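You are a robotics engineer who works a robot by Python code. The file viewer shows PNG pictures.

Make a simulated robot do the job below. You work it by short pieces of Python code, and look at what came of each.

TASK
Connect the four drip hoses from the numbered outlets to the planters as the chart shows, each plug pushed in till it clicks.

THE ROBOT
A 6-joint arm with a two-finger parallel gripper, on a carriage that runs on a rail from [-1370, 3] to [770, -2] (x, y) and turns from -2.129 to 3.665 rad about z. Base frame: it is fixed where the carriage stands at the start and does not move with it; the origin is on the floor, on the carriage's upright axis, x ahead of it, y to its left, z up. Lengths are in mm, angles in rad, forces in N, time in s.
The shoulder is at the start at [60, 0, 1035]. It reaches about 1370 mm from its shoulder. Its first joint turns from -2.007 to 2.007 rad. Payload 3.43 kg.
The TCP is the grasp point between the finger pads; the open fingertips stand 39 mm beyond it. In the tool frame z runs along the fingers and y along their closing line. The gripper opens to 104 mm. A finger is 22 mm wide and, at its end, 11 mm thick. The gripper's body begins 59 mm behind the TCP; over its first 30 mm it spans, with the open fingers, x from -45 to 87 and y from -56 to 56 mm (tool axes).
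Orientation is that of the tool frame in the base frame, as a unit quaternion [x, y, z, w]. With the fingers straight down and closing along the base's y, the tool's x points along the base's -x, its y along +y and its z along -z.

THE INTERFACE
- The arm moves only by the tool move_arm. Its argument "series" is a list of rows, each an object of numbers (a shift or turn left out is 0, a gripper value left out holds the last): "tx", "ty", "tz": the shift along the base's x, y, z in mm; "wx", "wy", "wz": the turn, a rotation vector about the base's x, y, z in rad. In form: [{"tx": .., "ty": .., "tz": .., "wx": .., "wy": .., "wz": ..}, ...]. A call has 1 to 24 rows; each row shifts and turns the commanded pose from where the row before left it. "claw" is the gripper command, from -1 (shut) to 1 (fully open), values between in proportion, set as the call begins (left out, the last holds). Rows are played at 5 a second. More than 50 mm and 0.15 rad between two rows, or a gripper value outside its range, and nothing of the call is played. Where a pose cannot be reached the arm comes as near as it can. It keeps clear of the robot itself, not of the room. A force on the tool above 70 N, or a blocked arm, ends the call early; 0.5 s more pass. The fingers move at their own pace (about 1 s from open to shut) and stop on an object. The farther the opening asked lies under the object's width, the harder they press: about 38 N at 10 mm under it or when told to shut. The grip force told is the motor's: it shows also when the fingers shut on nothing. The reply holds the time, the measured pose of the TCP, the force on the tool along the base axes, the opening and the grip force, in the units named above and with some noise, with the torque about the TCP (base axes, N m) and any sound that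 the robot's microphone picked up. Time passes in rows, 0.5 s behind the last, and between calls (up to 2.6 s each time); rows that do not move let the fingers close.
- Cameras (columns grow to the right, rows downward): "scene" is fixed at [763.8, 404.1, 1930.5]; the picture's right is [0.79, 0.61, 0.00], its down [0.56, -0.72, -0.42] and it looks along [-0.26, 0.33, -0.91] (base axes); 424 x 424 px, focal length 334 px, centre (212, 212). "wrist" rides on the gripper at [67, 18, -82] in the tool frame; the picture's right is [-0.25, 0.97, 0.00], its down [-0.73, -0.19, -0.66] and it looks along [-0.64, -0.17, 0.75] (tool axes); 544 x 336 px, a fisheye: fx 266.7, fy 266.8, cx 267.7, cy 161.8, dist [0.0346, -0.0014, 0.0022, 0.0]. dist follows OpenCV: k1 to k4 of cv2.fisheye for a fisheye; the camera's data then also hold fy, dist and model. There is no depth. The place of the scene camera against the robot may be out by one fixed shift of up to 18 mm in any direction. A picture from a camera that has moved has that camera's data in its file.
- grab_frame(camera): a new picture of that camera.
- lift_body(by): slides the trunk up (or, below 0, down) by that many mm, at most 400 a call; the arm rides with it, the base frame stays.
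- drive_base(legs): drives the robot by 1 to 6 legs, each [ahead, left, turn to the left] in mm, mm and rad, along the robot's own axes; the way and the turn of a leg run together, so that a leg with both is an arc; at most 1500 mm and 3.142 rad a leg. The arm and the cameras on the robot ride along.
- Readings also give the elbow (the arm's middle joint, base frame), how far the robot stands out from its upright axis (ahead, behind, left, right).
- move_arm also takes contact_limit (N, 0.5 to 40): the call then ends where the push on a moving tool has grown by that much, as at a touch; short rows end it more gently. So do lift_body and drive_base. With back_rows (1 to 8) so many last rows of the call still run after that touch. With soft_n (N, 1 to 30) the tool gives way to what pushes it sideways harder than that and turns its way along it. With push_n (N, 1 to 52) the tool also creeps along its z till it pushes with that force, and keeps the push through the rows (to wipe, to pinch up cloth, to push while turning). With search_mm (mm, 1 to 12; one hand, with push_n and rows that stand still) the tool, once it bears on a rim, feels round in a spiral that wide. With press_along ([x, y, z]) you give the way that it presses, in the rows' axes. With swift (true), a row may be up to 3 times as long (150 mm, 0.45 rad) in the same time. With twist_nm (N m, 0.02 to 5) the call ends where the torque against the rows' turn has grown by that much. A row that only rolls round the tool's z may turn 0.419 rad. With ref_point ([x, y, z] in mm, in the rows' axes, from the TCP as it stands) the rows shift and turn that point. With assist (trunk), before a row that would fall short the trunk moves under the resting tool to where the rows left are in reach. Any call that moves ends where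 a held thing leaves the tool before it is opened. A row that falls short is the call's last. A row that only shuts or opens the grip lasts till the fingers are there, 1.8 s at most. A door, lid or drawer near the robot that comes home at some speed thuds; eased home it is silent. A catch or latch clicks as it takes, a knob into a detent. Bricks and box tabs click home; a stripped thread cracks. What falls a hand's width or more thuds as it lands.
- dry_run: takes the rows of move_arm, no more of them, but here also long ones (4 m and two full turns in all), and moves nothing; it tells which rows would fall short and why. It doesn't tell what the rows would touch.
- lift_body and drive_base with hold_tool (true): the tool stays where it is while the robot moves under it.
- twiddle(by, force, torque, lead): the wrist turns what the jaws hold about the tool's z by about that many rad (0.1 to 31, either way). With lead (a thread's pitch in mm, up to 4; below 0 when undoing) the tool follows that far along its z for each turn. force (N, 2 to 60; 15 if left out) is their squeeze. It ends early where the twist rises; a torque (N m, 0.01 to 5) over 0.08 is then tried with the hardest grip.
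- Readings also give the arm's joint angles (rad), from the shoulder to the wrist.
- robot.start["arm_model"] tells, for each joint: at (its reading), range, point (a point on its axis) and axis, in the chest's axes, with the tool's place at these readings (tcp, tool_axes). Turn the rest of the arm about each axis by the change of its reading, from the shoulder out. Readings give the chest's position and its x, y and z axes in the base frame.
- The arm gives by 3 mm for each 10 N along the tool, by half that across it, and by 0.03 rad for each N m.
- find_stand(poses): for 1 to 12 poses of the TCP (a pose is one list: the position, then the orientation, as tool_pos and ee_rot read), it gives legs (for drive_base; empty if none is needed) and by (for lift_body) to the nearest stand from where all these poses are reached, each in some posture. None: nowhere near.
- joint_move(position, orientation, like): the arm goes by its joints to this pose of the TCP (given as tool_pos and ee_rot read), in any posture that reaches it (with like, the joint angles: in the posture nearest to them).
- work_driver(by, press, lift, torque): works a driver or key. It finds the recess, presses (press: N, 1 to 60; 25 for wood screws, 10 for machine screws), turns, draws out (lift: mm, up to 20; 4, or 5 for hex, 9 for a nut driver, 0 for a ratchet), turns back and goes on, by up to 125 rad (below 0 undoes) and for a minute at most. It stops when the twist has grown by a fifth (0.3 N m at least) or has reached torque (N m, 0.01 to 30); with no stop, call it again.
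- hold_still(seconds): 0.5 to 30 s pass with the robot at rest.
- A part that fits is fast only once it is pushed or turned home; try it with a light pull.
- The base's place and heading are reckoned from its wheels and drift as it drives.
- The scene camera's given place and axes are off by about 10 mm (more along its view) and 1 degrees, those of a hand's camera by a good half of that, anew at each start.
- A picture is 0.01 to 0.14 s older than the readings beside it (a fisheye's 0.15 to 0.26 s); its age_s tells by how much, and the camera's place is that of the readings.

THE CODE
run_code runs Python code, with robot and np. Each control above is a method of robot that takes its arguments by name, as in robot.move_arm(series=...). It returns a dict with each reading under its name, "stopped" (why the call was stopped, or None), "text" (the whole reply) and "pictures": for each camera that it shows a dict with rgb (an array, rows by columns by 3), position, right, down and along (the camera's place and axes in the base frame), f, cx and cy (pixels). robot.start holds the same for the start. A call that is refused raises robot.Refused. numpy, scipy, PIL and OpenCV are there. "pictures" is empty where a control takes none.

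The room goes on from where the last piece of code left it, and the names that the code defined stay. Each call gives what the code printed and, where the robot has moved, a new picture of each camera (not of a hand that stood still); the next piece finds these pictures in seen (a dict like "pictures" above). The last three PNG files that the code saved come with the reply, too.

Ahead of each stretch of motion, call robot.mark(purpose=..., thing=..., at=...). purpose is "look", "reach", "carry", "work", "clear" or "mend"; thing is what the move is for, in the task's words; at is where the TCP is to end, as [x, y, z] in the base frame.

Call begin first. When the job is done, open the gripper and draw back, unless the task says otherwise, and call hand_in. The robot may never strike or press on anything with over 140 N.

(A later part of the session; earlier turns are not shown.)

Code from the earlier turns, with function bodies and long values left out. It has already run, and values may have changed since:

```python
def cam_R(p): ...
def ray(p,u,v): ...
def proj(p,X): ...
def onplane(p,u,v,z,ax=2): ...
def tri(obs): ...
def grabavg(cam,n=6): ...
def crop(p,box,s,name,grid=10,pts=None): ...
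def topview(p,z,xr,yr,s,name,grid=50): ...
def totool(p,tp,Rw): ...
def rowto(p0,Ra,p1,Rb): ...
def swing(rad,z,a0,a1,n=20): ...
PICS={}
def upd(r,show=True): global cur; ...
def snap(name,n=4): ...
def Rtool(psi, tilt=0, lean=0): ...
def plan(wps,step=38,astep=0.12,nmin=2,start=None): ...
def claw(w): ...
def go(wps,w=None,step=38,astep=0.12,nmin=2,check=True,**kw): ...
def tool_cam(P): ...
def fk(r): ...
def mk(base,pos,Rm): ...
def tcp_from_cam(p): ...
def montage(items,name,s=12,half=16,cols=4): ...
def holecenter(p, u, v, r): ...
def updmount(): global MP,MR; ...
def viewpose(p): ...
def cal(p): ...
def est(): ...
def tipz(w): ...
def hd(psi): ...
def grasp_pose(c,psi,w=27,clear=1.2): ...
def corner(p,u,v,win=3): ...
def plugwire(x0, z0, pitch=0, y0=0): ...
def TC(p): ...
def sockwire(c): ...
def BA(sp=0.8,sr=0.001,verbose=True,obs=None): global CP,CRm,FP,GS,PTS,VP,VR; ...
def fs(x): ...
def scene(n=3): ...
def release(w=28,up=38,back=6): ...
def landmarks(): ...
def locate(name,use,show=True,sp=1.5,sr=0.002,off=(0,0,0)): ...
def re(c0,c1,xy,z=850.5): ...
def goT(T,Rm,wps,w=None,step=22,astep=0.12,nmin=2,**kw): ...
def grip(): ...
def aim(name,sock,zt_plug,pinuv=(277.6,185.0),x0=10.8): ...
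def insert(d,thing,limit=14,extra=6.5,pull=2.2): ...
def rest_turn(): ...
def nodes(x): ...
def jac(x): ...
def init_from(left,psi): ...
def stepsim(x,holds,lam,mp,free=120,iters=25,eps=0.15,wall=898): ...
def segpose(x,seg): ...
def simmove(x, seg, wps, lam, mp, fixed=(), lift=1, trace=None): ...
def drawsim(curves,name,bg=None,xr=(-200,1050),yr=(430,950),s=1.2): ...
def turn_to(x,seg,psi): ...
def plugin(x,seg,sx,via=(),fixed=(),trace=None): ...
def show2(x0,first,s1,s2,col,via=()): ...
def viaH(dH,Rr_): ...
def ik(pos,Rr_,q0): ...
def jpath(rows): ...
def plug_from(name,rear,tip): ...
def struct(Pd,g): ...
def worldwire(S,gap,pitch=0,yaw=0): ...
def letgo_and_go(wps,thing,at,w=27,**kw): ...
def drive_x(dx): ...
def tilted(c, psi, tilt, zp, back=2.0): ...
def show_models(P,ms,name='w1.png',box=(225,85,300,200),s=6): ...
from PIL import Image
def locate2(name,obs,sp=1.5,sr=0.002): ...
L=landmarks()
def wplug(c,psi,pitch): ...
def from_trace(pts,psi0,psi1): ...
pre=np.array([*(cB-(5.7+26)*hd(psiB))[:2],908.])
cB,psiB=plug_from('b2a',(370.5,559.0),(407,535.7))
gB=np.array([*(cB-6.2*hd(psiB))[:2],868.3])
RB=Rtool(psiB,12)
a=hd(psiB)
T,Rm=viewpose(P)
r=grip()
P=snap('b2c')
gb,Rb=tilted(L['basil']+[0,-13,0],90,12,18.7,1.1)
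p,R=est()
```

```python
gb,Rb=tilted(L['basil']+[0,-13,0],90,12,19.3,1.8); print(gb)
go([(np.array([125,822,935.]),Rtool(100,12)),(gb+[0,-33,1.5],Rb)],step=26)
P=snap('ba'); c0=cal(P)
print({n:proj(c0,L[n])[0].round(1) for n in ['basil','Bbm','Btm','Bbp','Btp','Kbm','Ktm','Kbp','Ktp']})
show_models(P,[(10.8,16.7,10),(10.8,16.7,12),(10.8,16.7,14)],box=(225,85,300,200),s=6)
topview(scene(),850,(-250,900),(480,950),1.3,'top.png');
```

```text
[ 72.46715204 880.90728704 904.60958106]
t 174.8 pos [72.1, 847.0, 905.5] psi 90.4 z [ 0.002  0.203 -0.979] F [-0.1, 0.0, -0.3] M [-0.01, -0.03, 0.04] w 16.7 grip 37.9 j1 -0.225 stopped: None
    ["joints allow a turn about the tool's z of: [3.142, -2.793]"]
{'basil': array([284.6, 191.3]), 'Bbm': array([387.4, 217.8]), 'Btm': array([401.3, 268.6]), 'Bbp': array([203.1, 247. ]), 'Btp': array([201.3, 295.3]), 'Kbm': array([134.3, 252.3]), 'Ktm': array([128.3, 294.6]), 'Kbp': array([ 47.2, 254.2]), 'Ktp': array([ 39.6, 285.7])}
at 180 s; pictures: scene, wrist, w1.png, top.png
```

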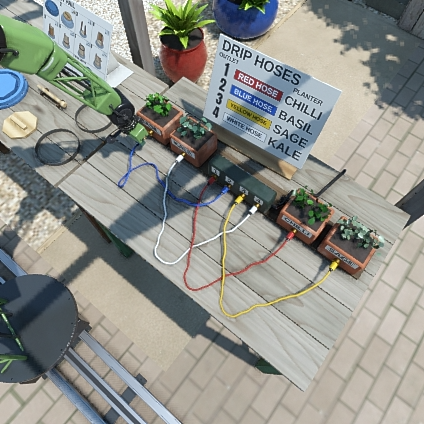

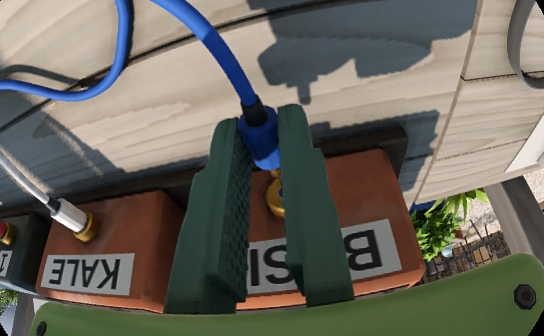

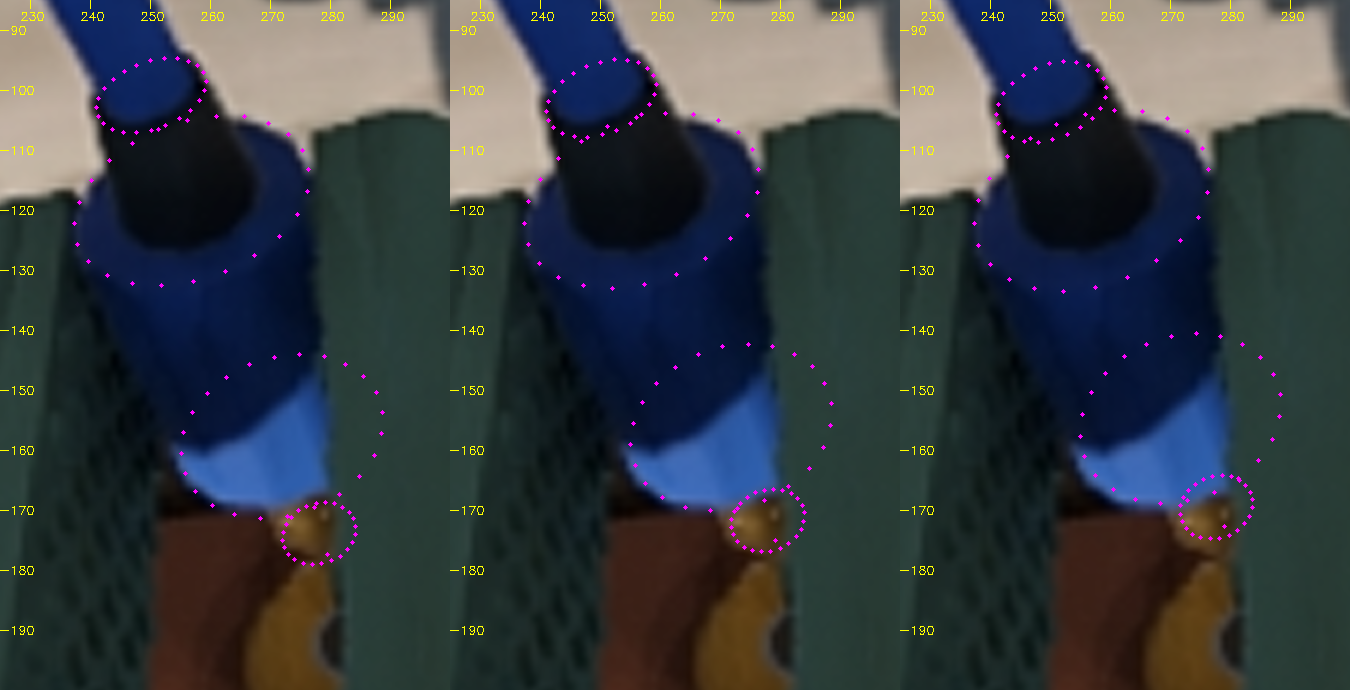

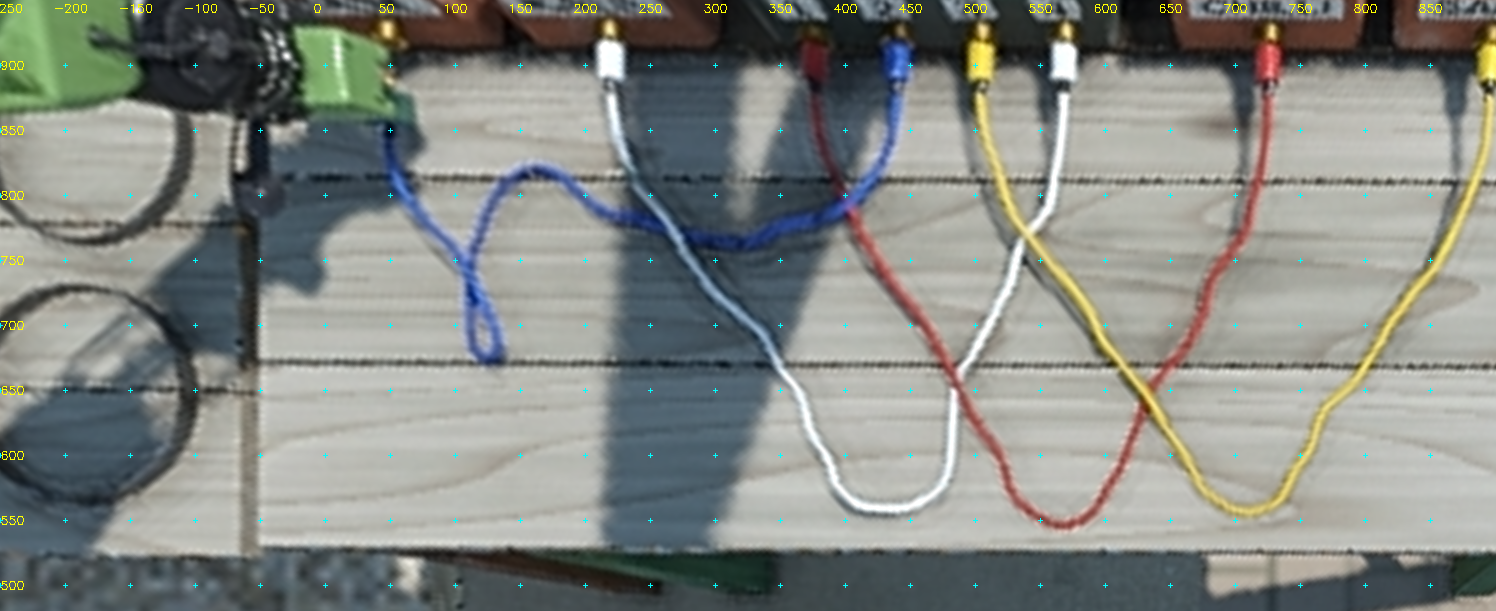

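```python
locate('ba',['Bbm','Btm','Kbm','Ktm','Kbp'])
P=PICS['ba']
for zt in (24,24.9,25.8):
    tipc=onplane(TC(P),277.3,171.8,zt); tw=P['T']+P['R']@tipc
    print(zt,tipc.round(1),tw.round(1),(L['basil']-tw).round(1))
print(P['R']@np.array([-np.cos(np.radians(12)),0,np.sin(np.radians(12))]))
crop(P,(240,140,320,230),9,'w1.png',grid=10,pts=np.vstack([proj(TC(P),plugwire(10.8,16.7,np.radians(12),-0.3)[0]),proj(P['cal'],sockwire(L['basil']))]));
```

```text
TCP [ 72.4 847.4 904. ] vs readings [ 0.1  0.2 -0.7] sd [0.24 0.33 0.23] rot deg [ 0.03 -0.    0.08] res {'Bbm': (0.1, 0.7), 'Btm': (0.2, -1.1), 'Kbm': (-0.4, 0.6), 'Ktm': (-0.4, -0.2), 'Kbp': (1.2, -0.1)}
24 [-27.   -0.1  24. ] [ 72.3 878.8 886. ] [ 0.1 20.9  0.1]
24.9 [-27.9  -0.3  24.9] [ 72.5 879.8 885.3] [-0.  19.9  0.8]
25.8 [-28.7  -0.5  25.8] [ 72.6 880.8 884.6] [-0.2 18.9  1.5]
[-0.00730339  0.99996244 -0.0046663 ]
at 180 s; pictures: m.png, w1.png
```

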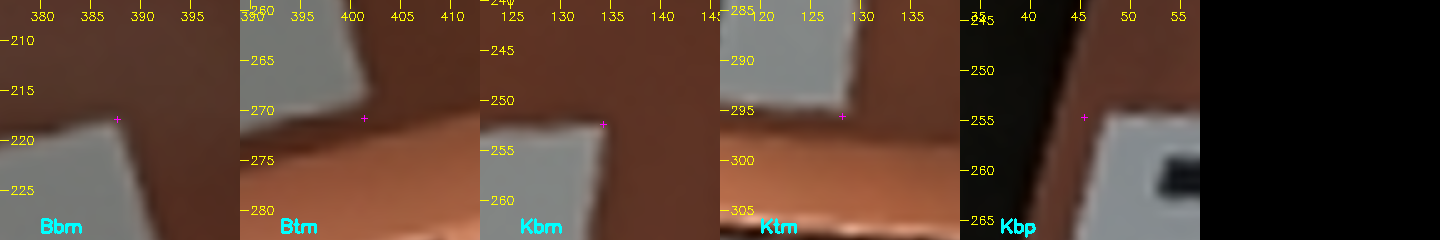

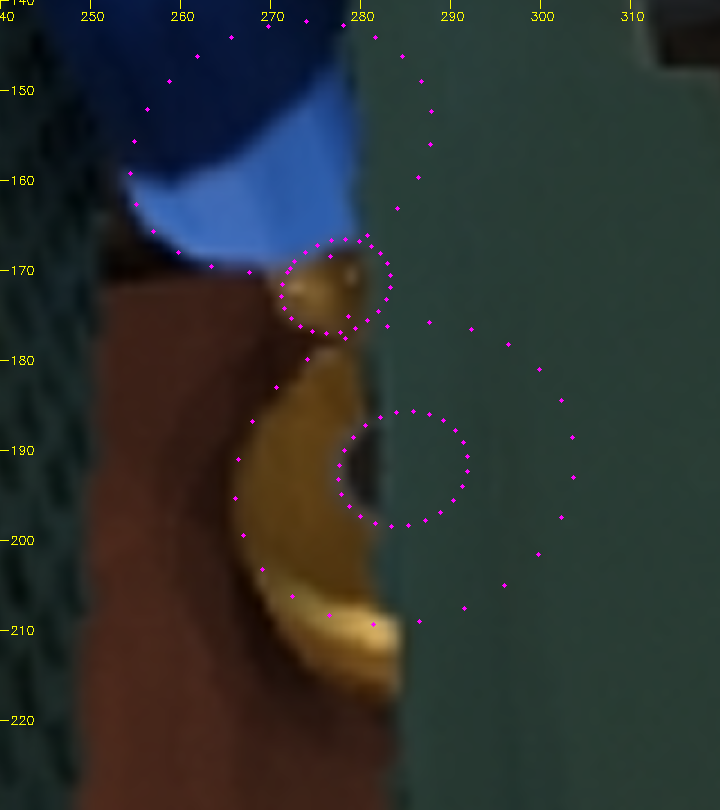

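```python
r=insert(np.array([0.1,19.9,0.5]),'blue hose plug into basil planter',limit=15,pull=3.0)
P=snap('bb')
crop(P,(220,85,320,225),6,'w1.png',grid=10,pts=np.vstack([proj(TC(P),plugwire(10.8,16.7,np.radians(12),-0.3)[0]),proj(cal(P),sockwire(L['basil']))]));
```

```text
expect y 881.0989732063457
t 187.4 pos [73.8, 880.6, 905.1] psi 90.6 z [-0.001  0.197 -0.98 ] F [-1.1, 0.3, -5.5] M [-0.12, -0.04, 0.07] w 16.7 grip 37.8 j1 -0.23 stopped: None
    ['mean force: [-1.14, -0.16, -5.0]', "joints allow a turn about the tool's z of: [3.142, -2.793]", 'a touch in row 14; it went on from row 15', 'heard: snap']
at 187 s; pictures: scene, wrist, w1.png
```

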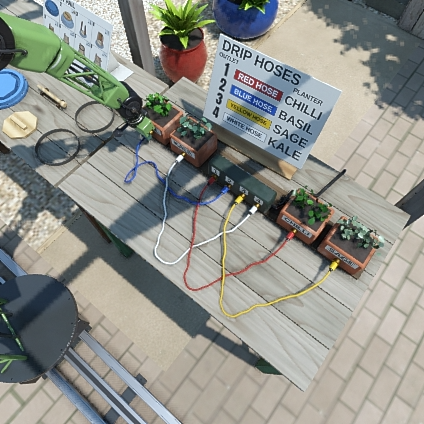

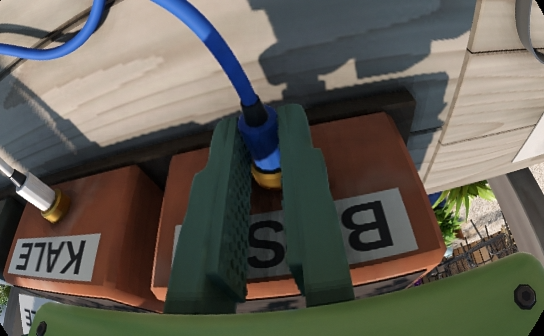

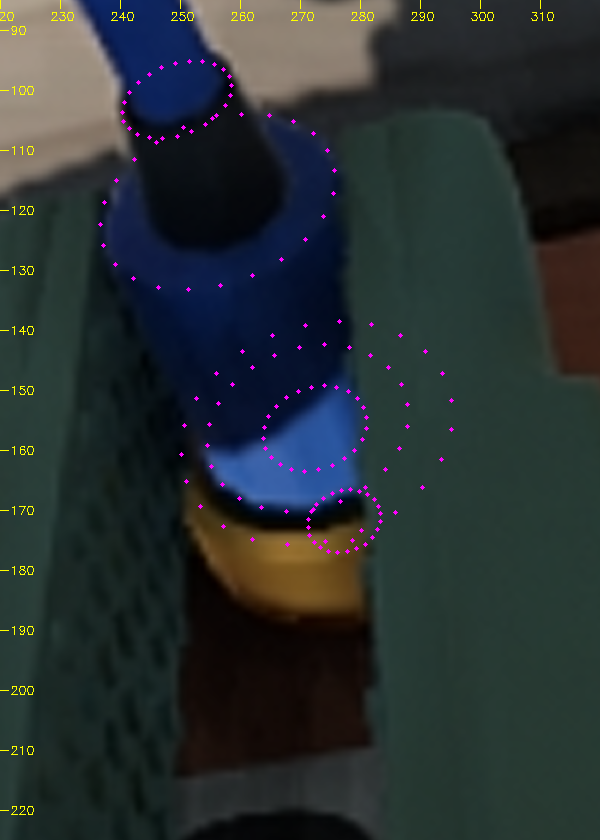

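```python
r=upd(robot.move_arm(series=[dict(ty=-0.8,tz=-0.4),dict(ty=-0.6,tz=-0.2),dict(ty=0),dict(ty=0)]))
```

```text
t 188.3 pos [73.7, 880.6, 905.0] psi 90.4 z [-0.001  0.2   -0.98 ] F [0.0, 4.4, -6.7] M [-0.07, 0.0, 0.03] w 16.7 grip 37.8 j1 -0.23 stopped: None
    ['mean force: [-0.28, 4.65, -5.97]', "joints allow a turn about the tool's z of: [3.142, -2.793]"]
at 188 s; pictures: scene, wrist
```

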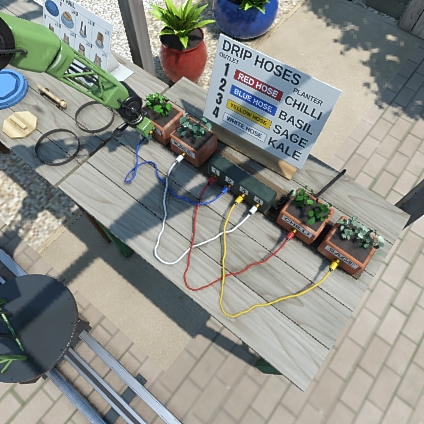

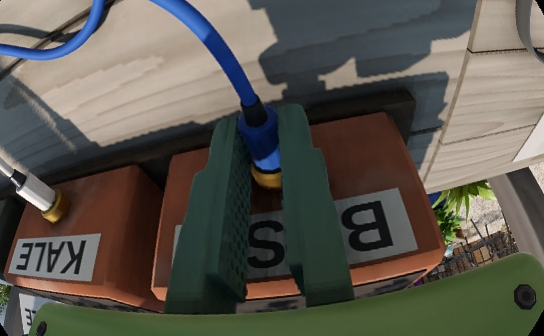

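```python
p,R=est(); up=p-R.as_matrix()[:,2]*40+[0,-2,0]; end=np.array([65,770,1060.])
robot.mark(purpose='clear',thing='drip hoses',at=[float(v) for v in end])
rows=[dict(tx=0)]+plan([(up,R),(end,Rtool(90,12))],start=(p,R),step=32)
print(robot.dry_run(series=rows)['text'])
r=upd(robot.move_arm(series=rows,claw=claw(60)))
P=snap('end'); Image.fromarray(np.uint8(np.clip(P['rgb'],0,255))).resize((1088,672),Image.LANCZOS).save('w.png')
S=scene(8); Image.fromarray(np.uint8(np.clip(S['rgb'],0,255))).resize((1272,1272),Image.LANCZOS).save('s.png')
im=topview(S,886,(0,960),(820,980),1.6,None,grid=0); im2=topview(S,850,(0,960),(500,950),1.6,None,grid=0)
Image.fromarray(np.vstack([im,im2])).save('top.png')
```

```text
every row is in reach
t 191.6 pos [64.0, 767.3, 1060.6] psi 89.8 z [ 0.003  0.211 -0.977] F [-0.1, 0.7, 0.3] M [0.01, 0.02, -0.01] w 60.4 grip 0.1 j1 -0.223 stopped: None
    ["joints allow a turn about the tool's z of: [3.142, -2.793]"]
at 192 s; pictures: scene, wrist, w.png, s.png, top.png
```

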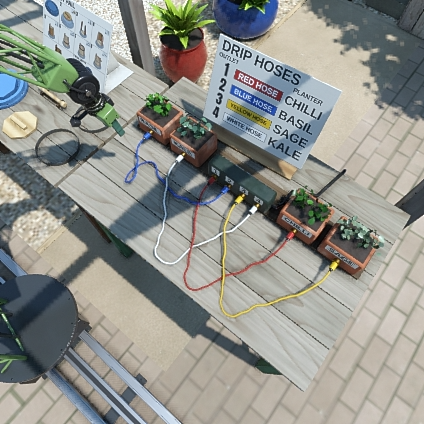

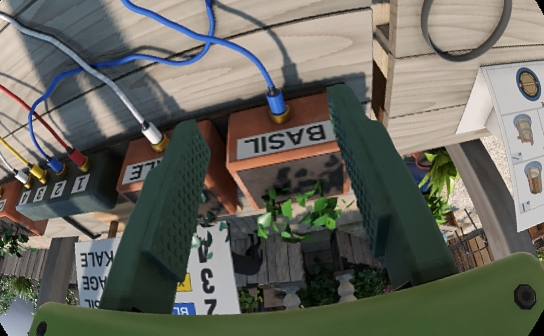

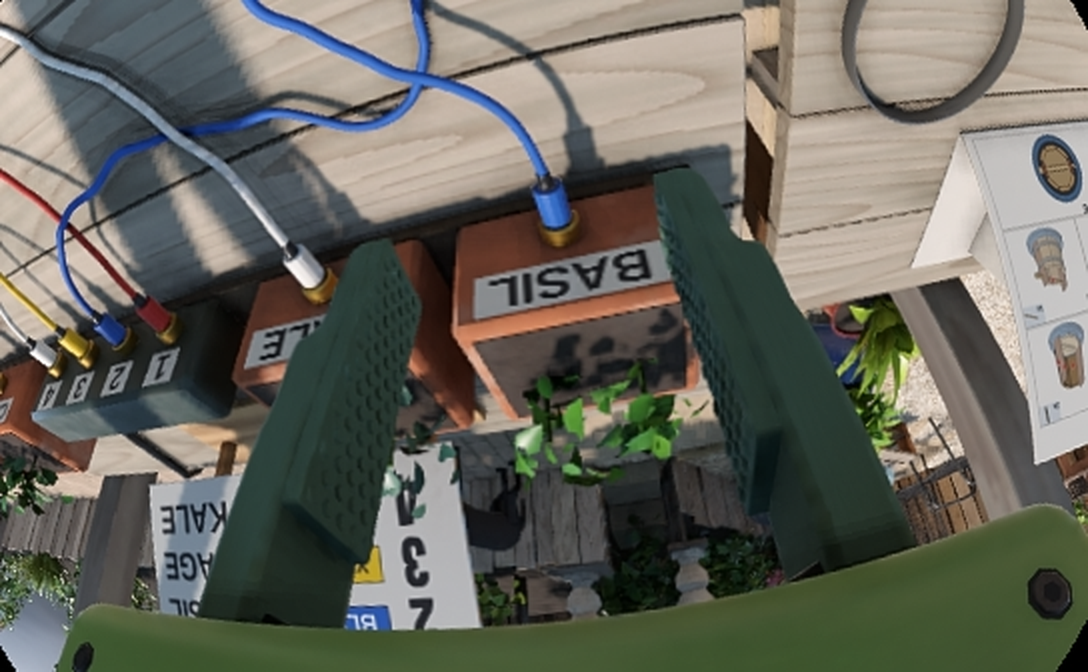

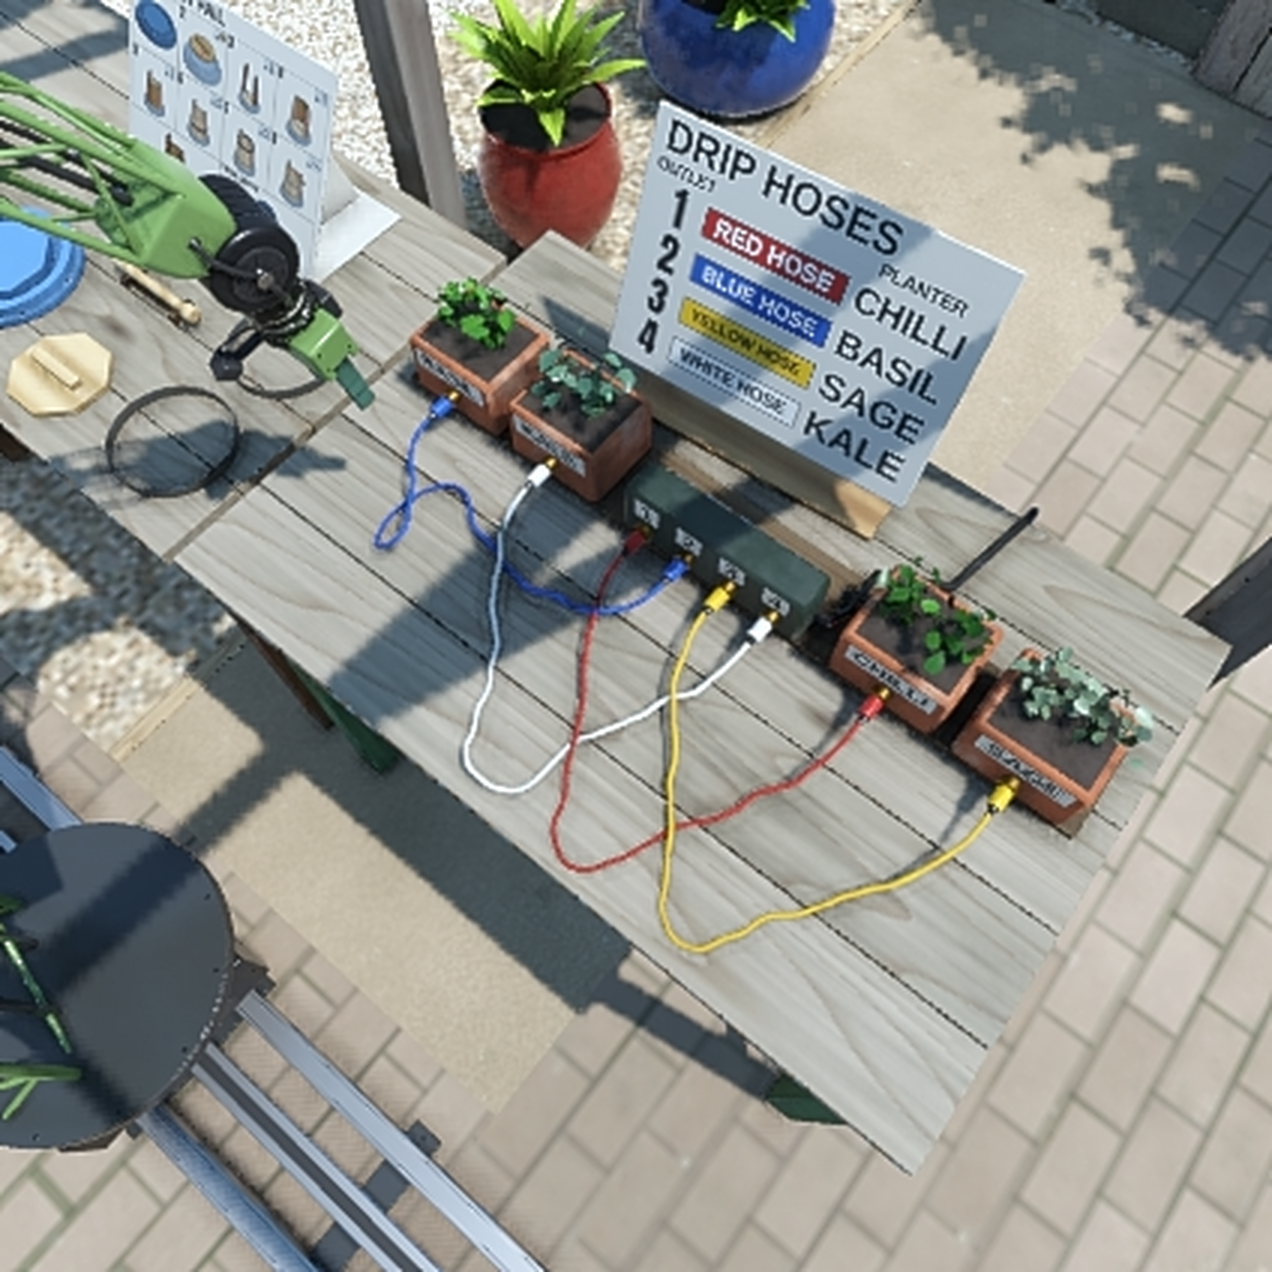

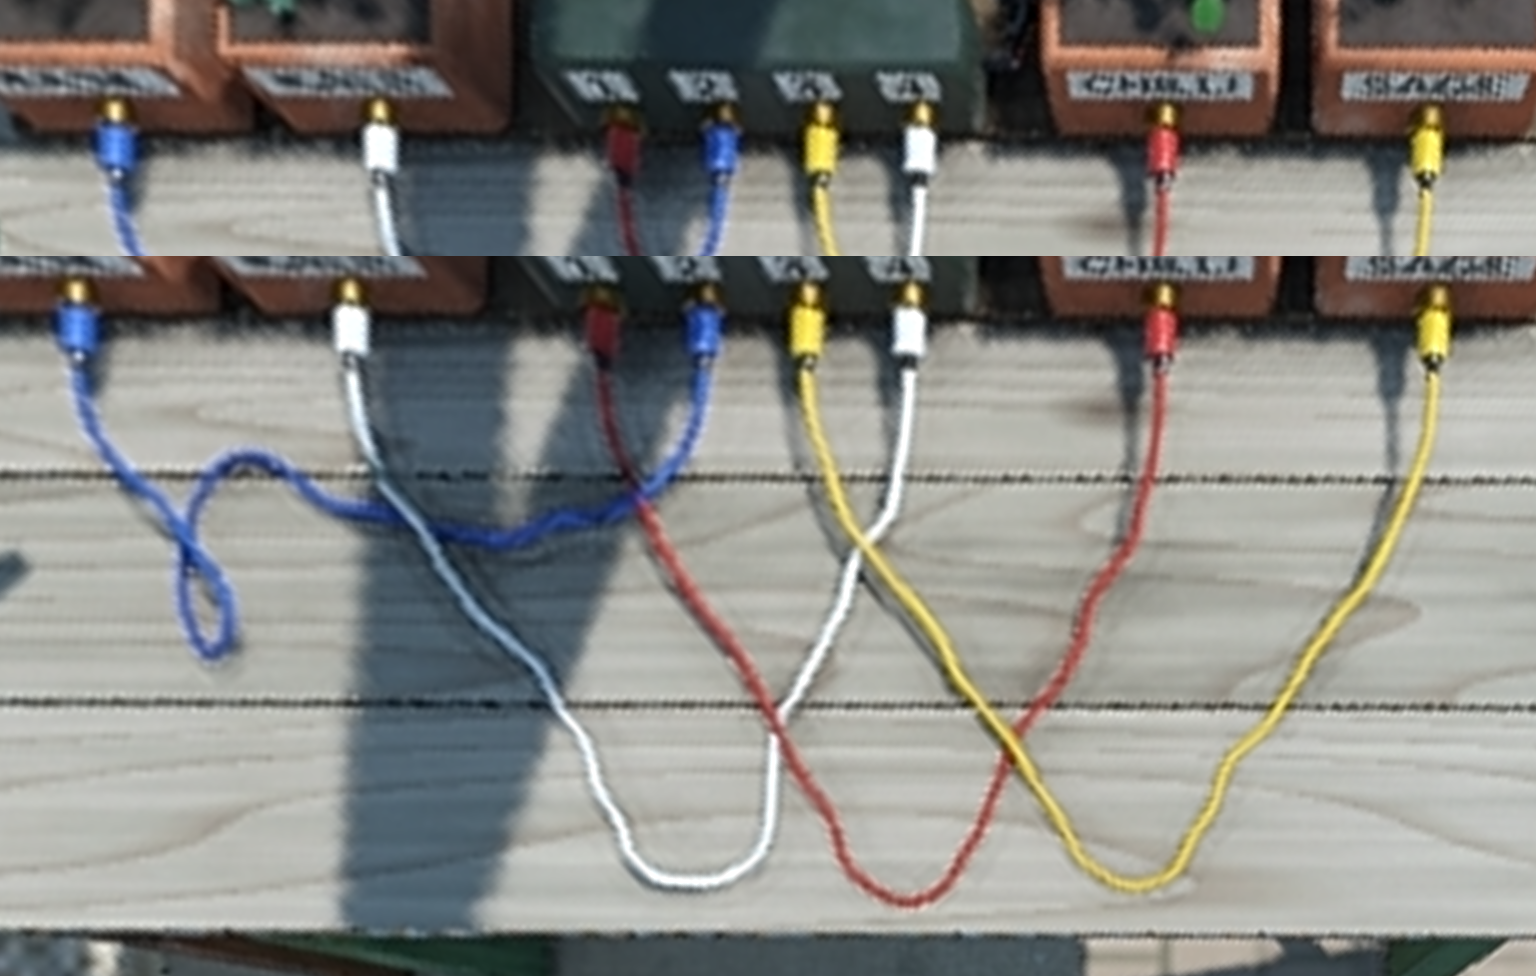

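```python
a=robot.start['pictures']['scene']['rgb']; b=np.uint8(np.clip(S['rgb'],0,255))
Image.fromarray(np.hstack([a,b])).resize((1696,848),Image.LANCZOS).save('s.png')
```

```text
at 192 s; pictures: s.png
```

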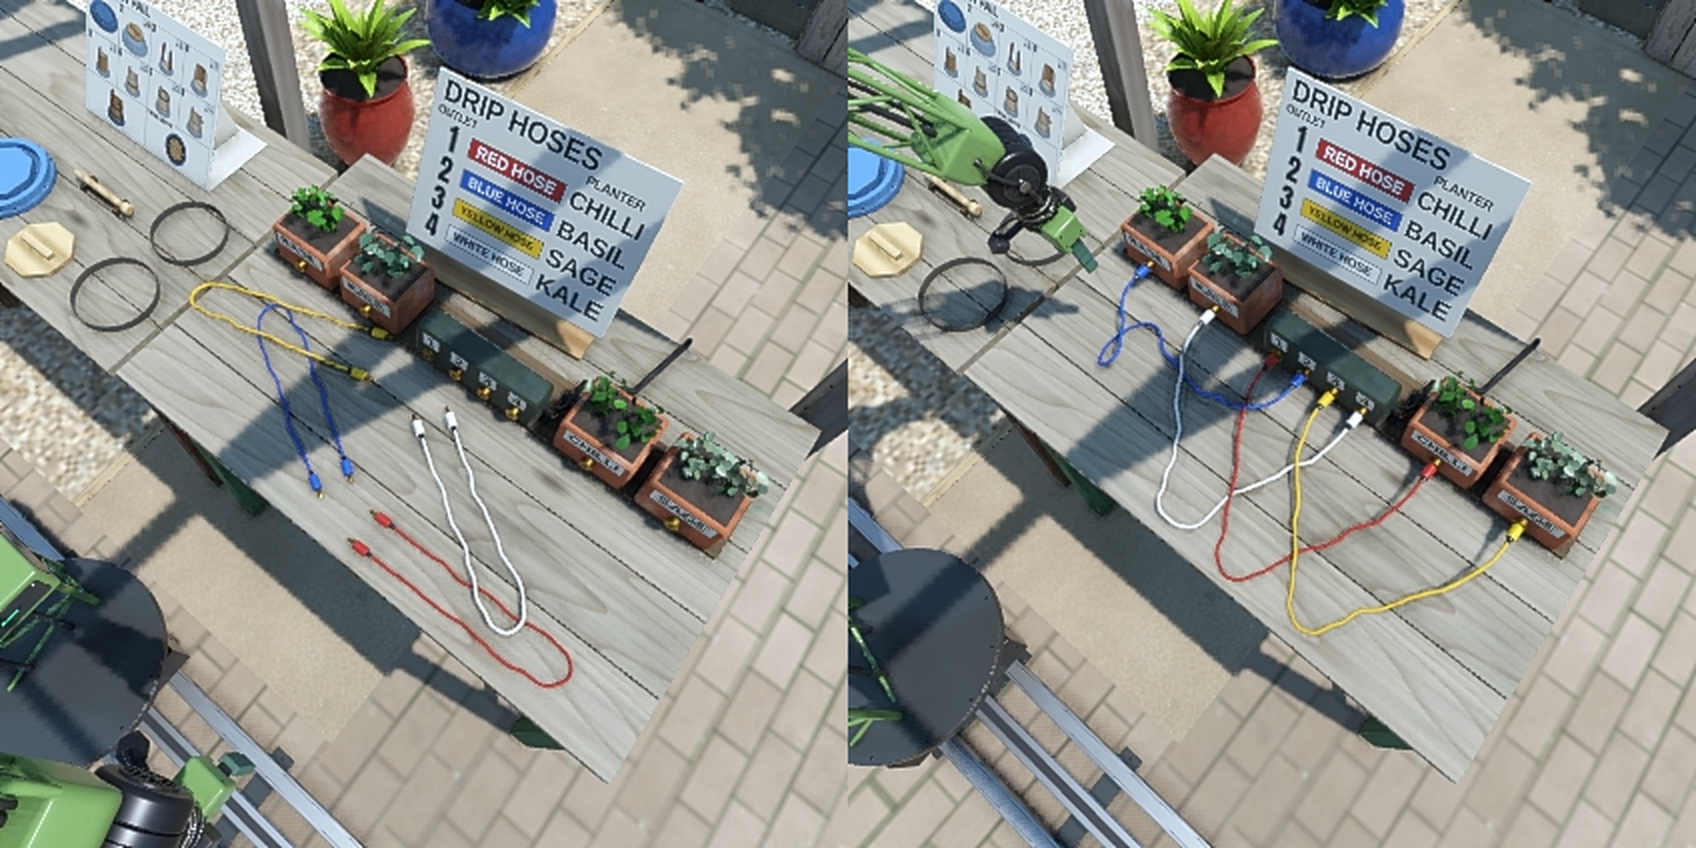

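Request:
hand_in()

```text
Handed in.
```

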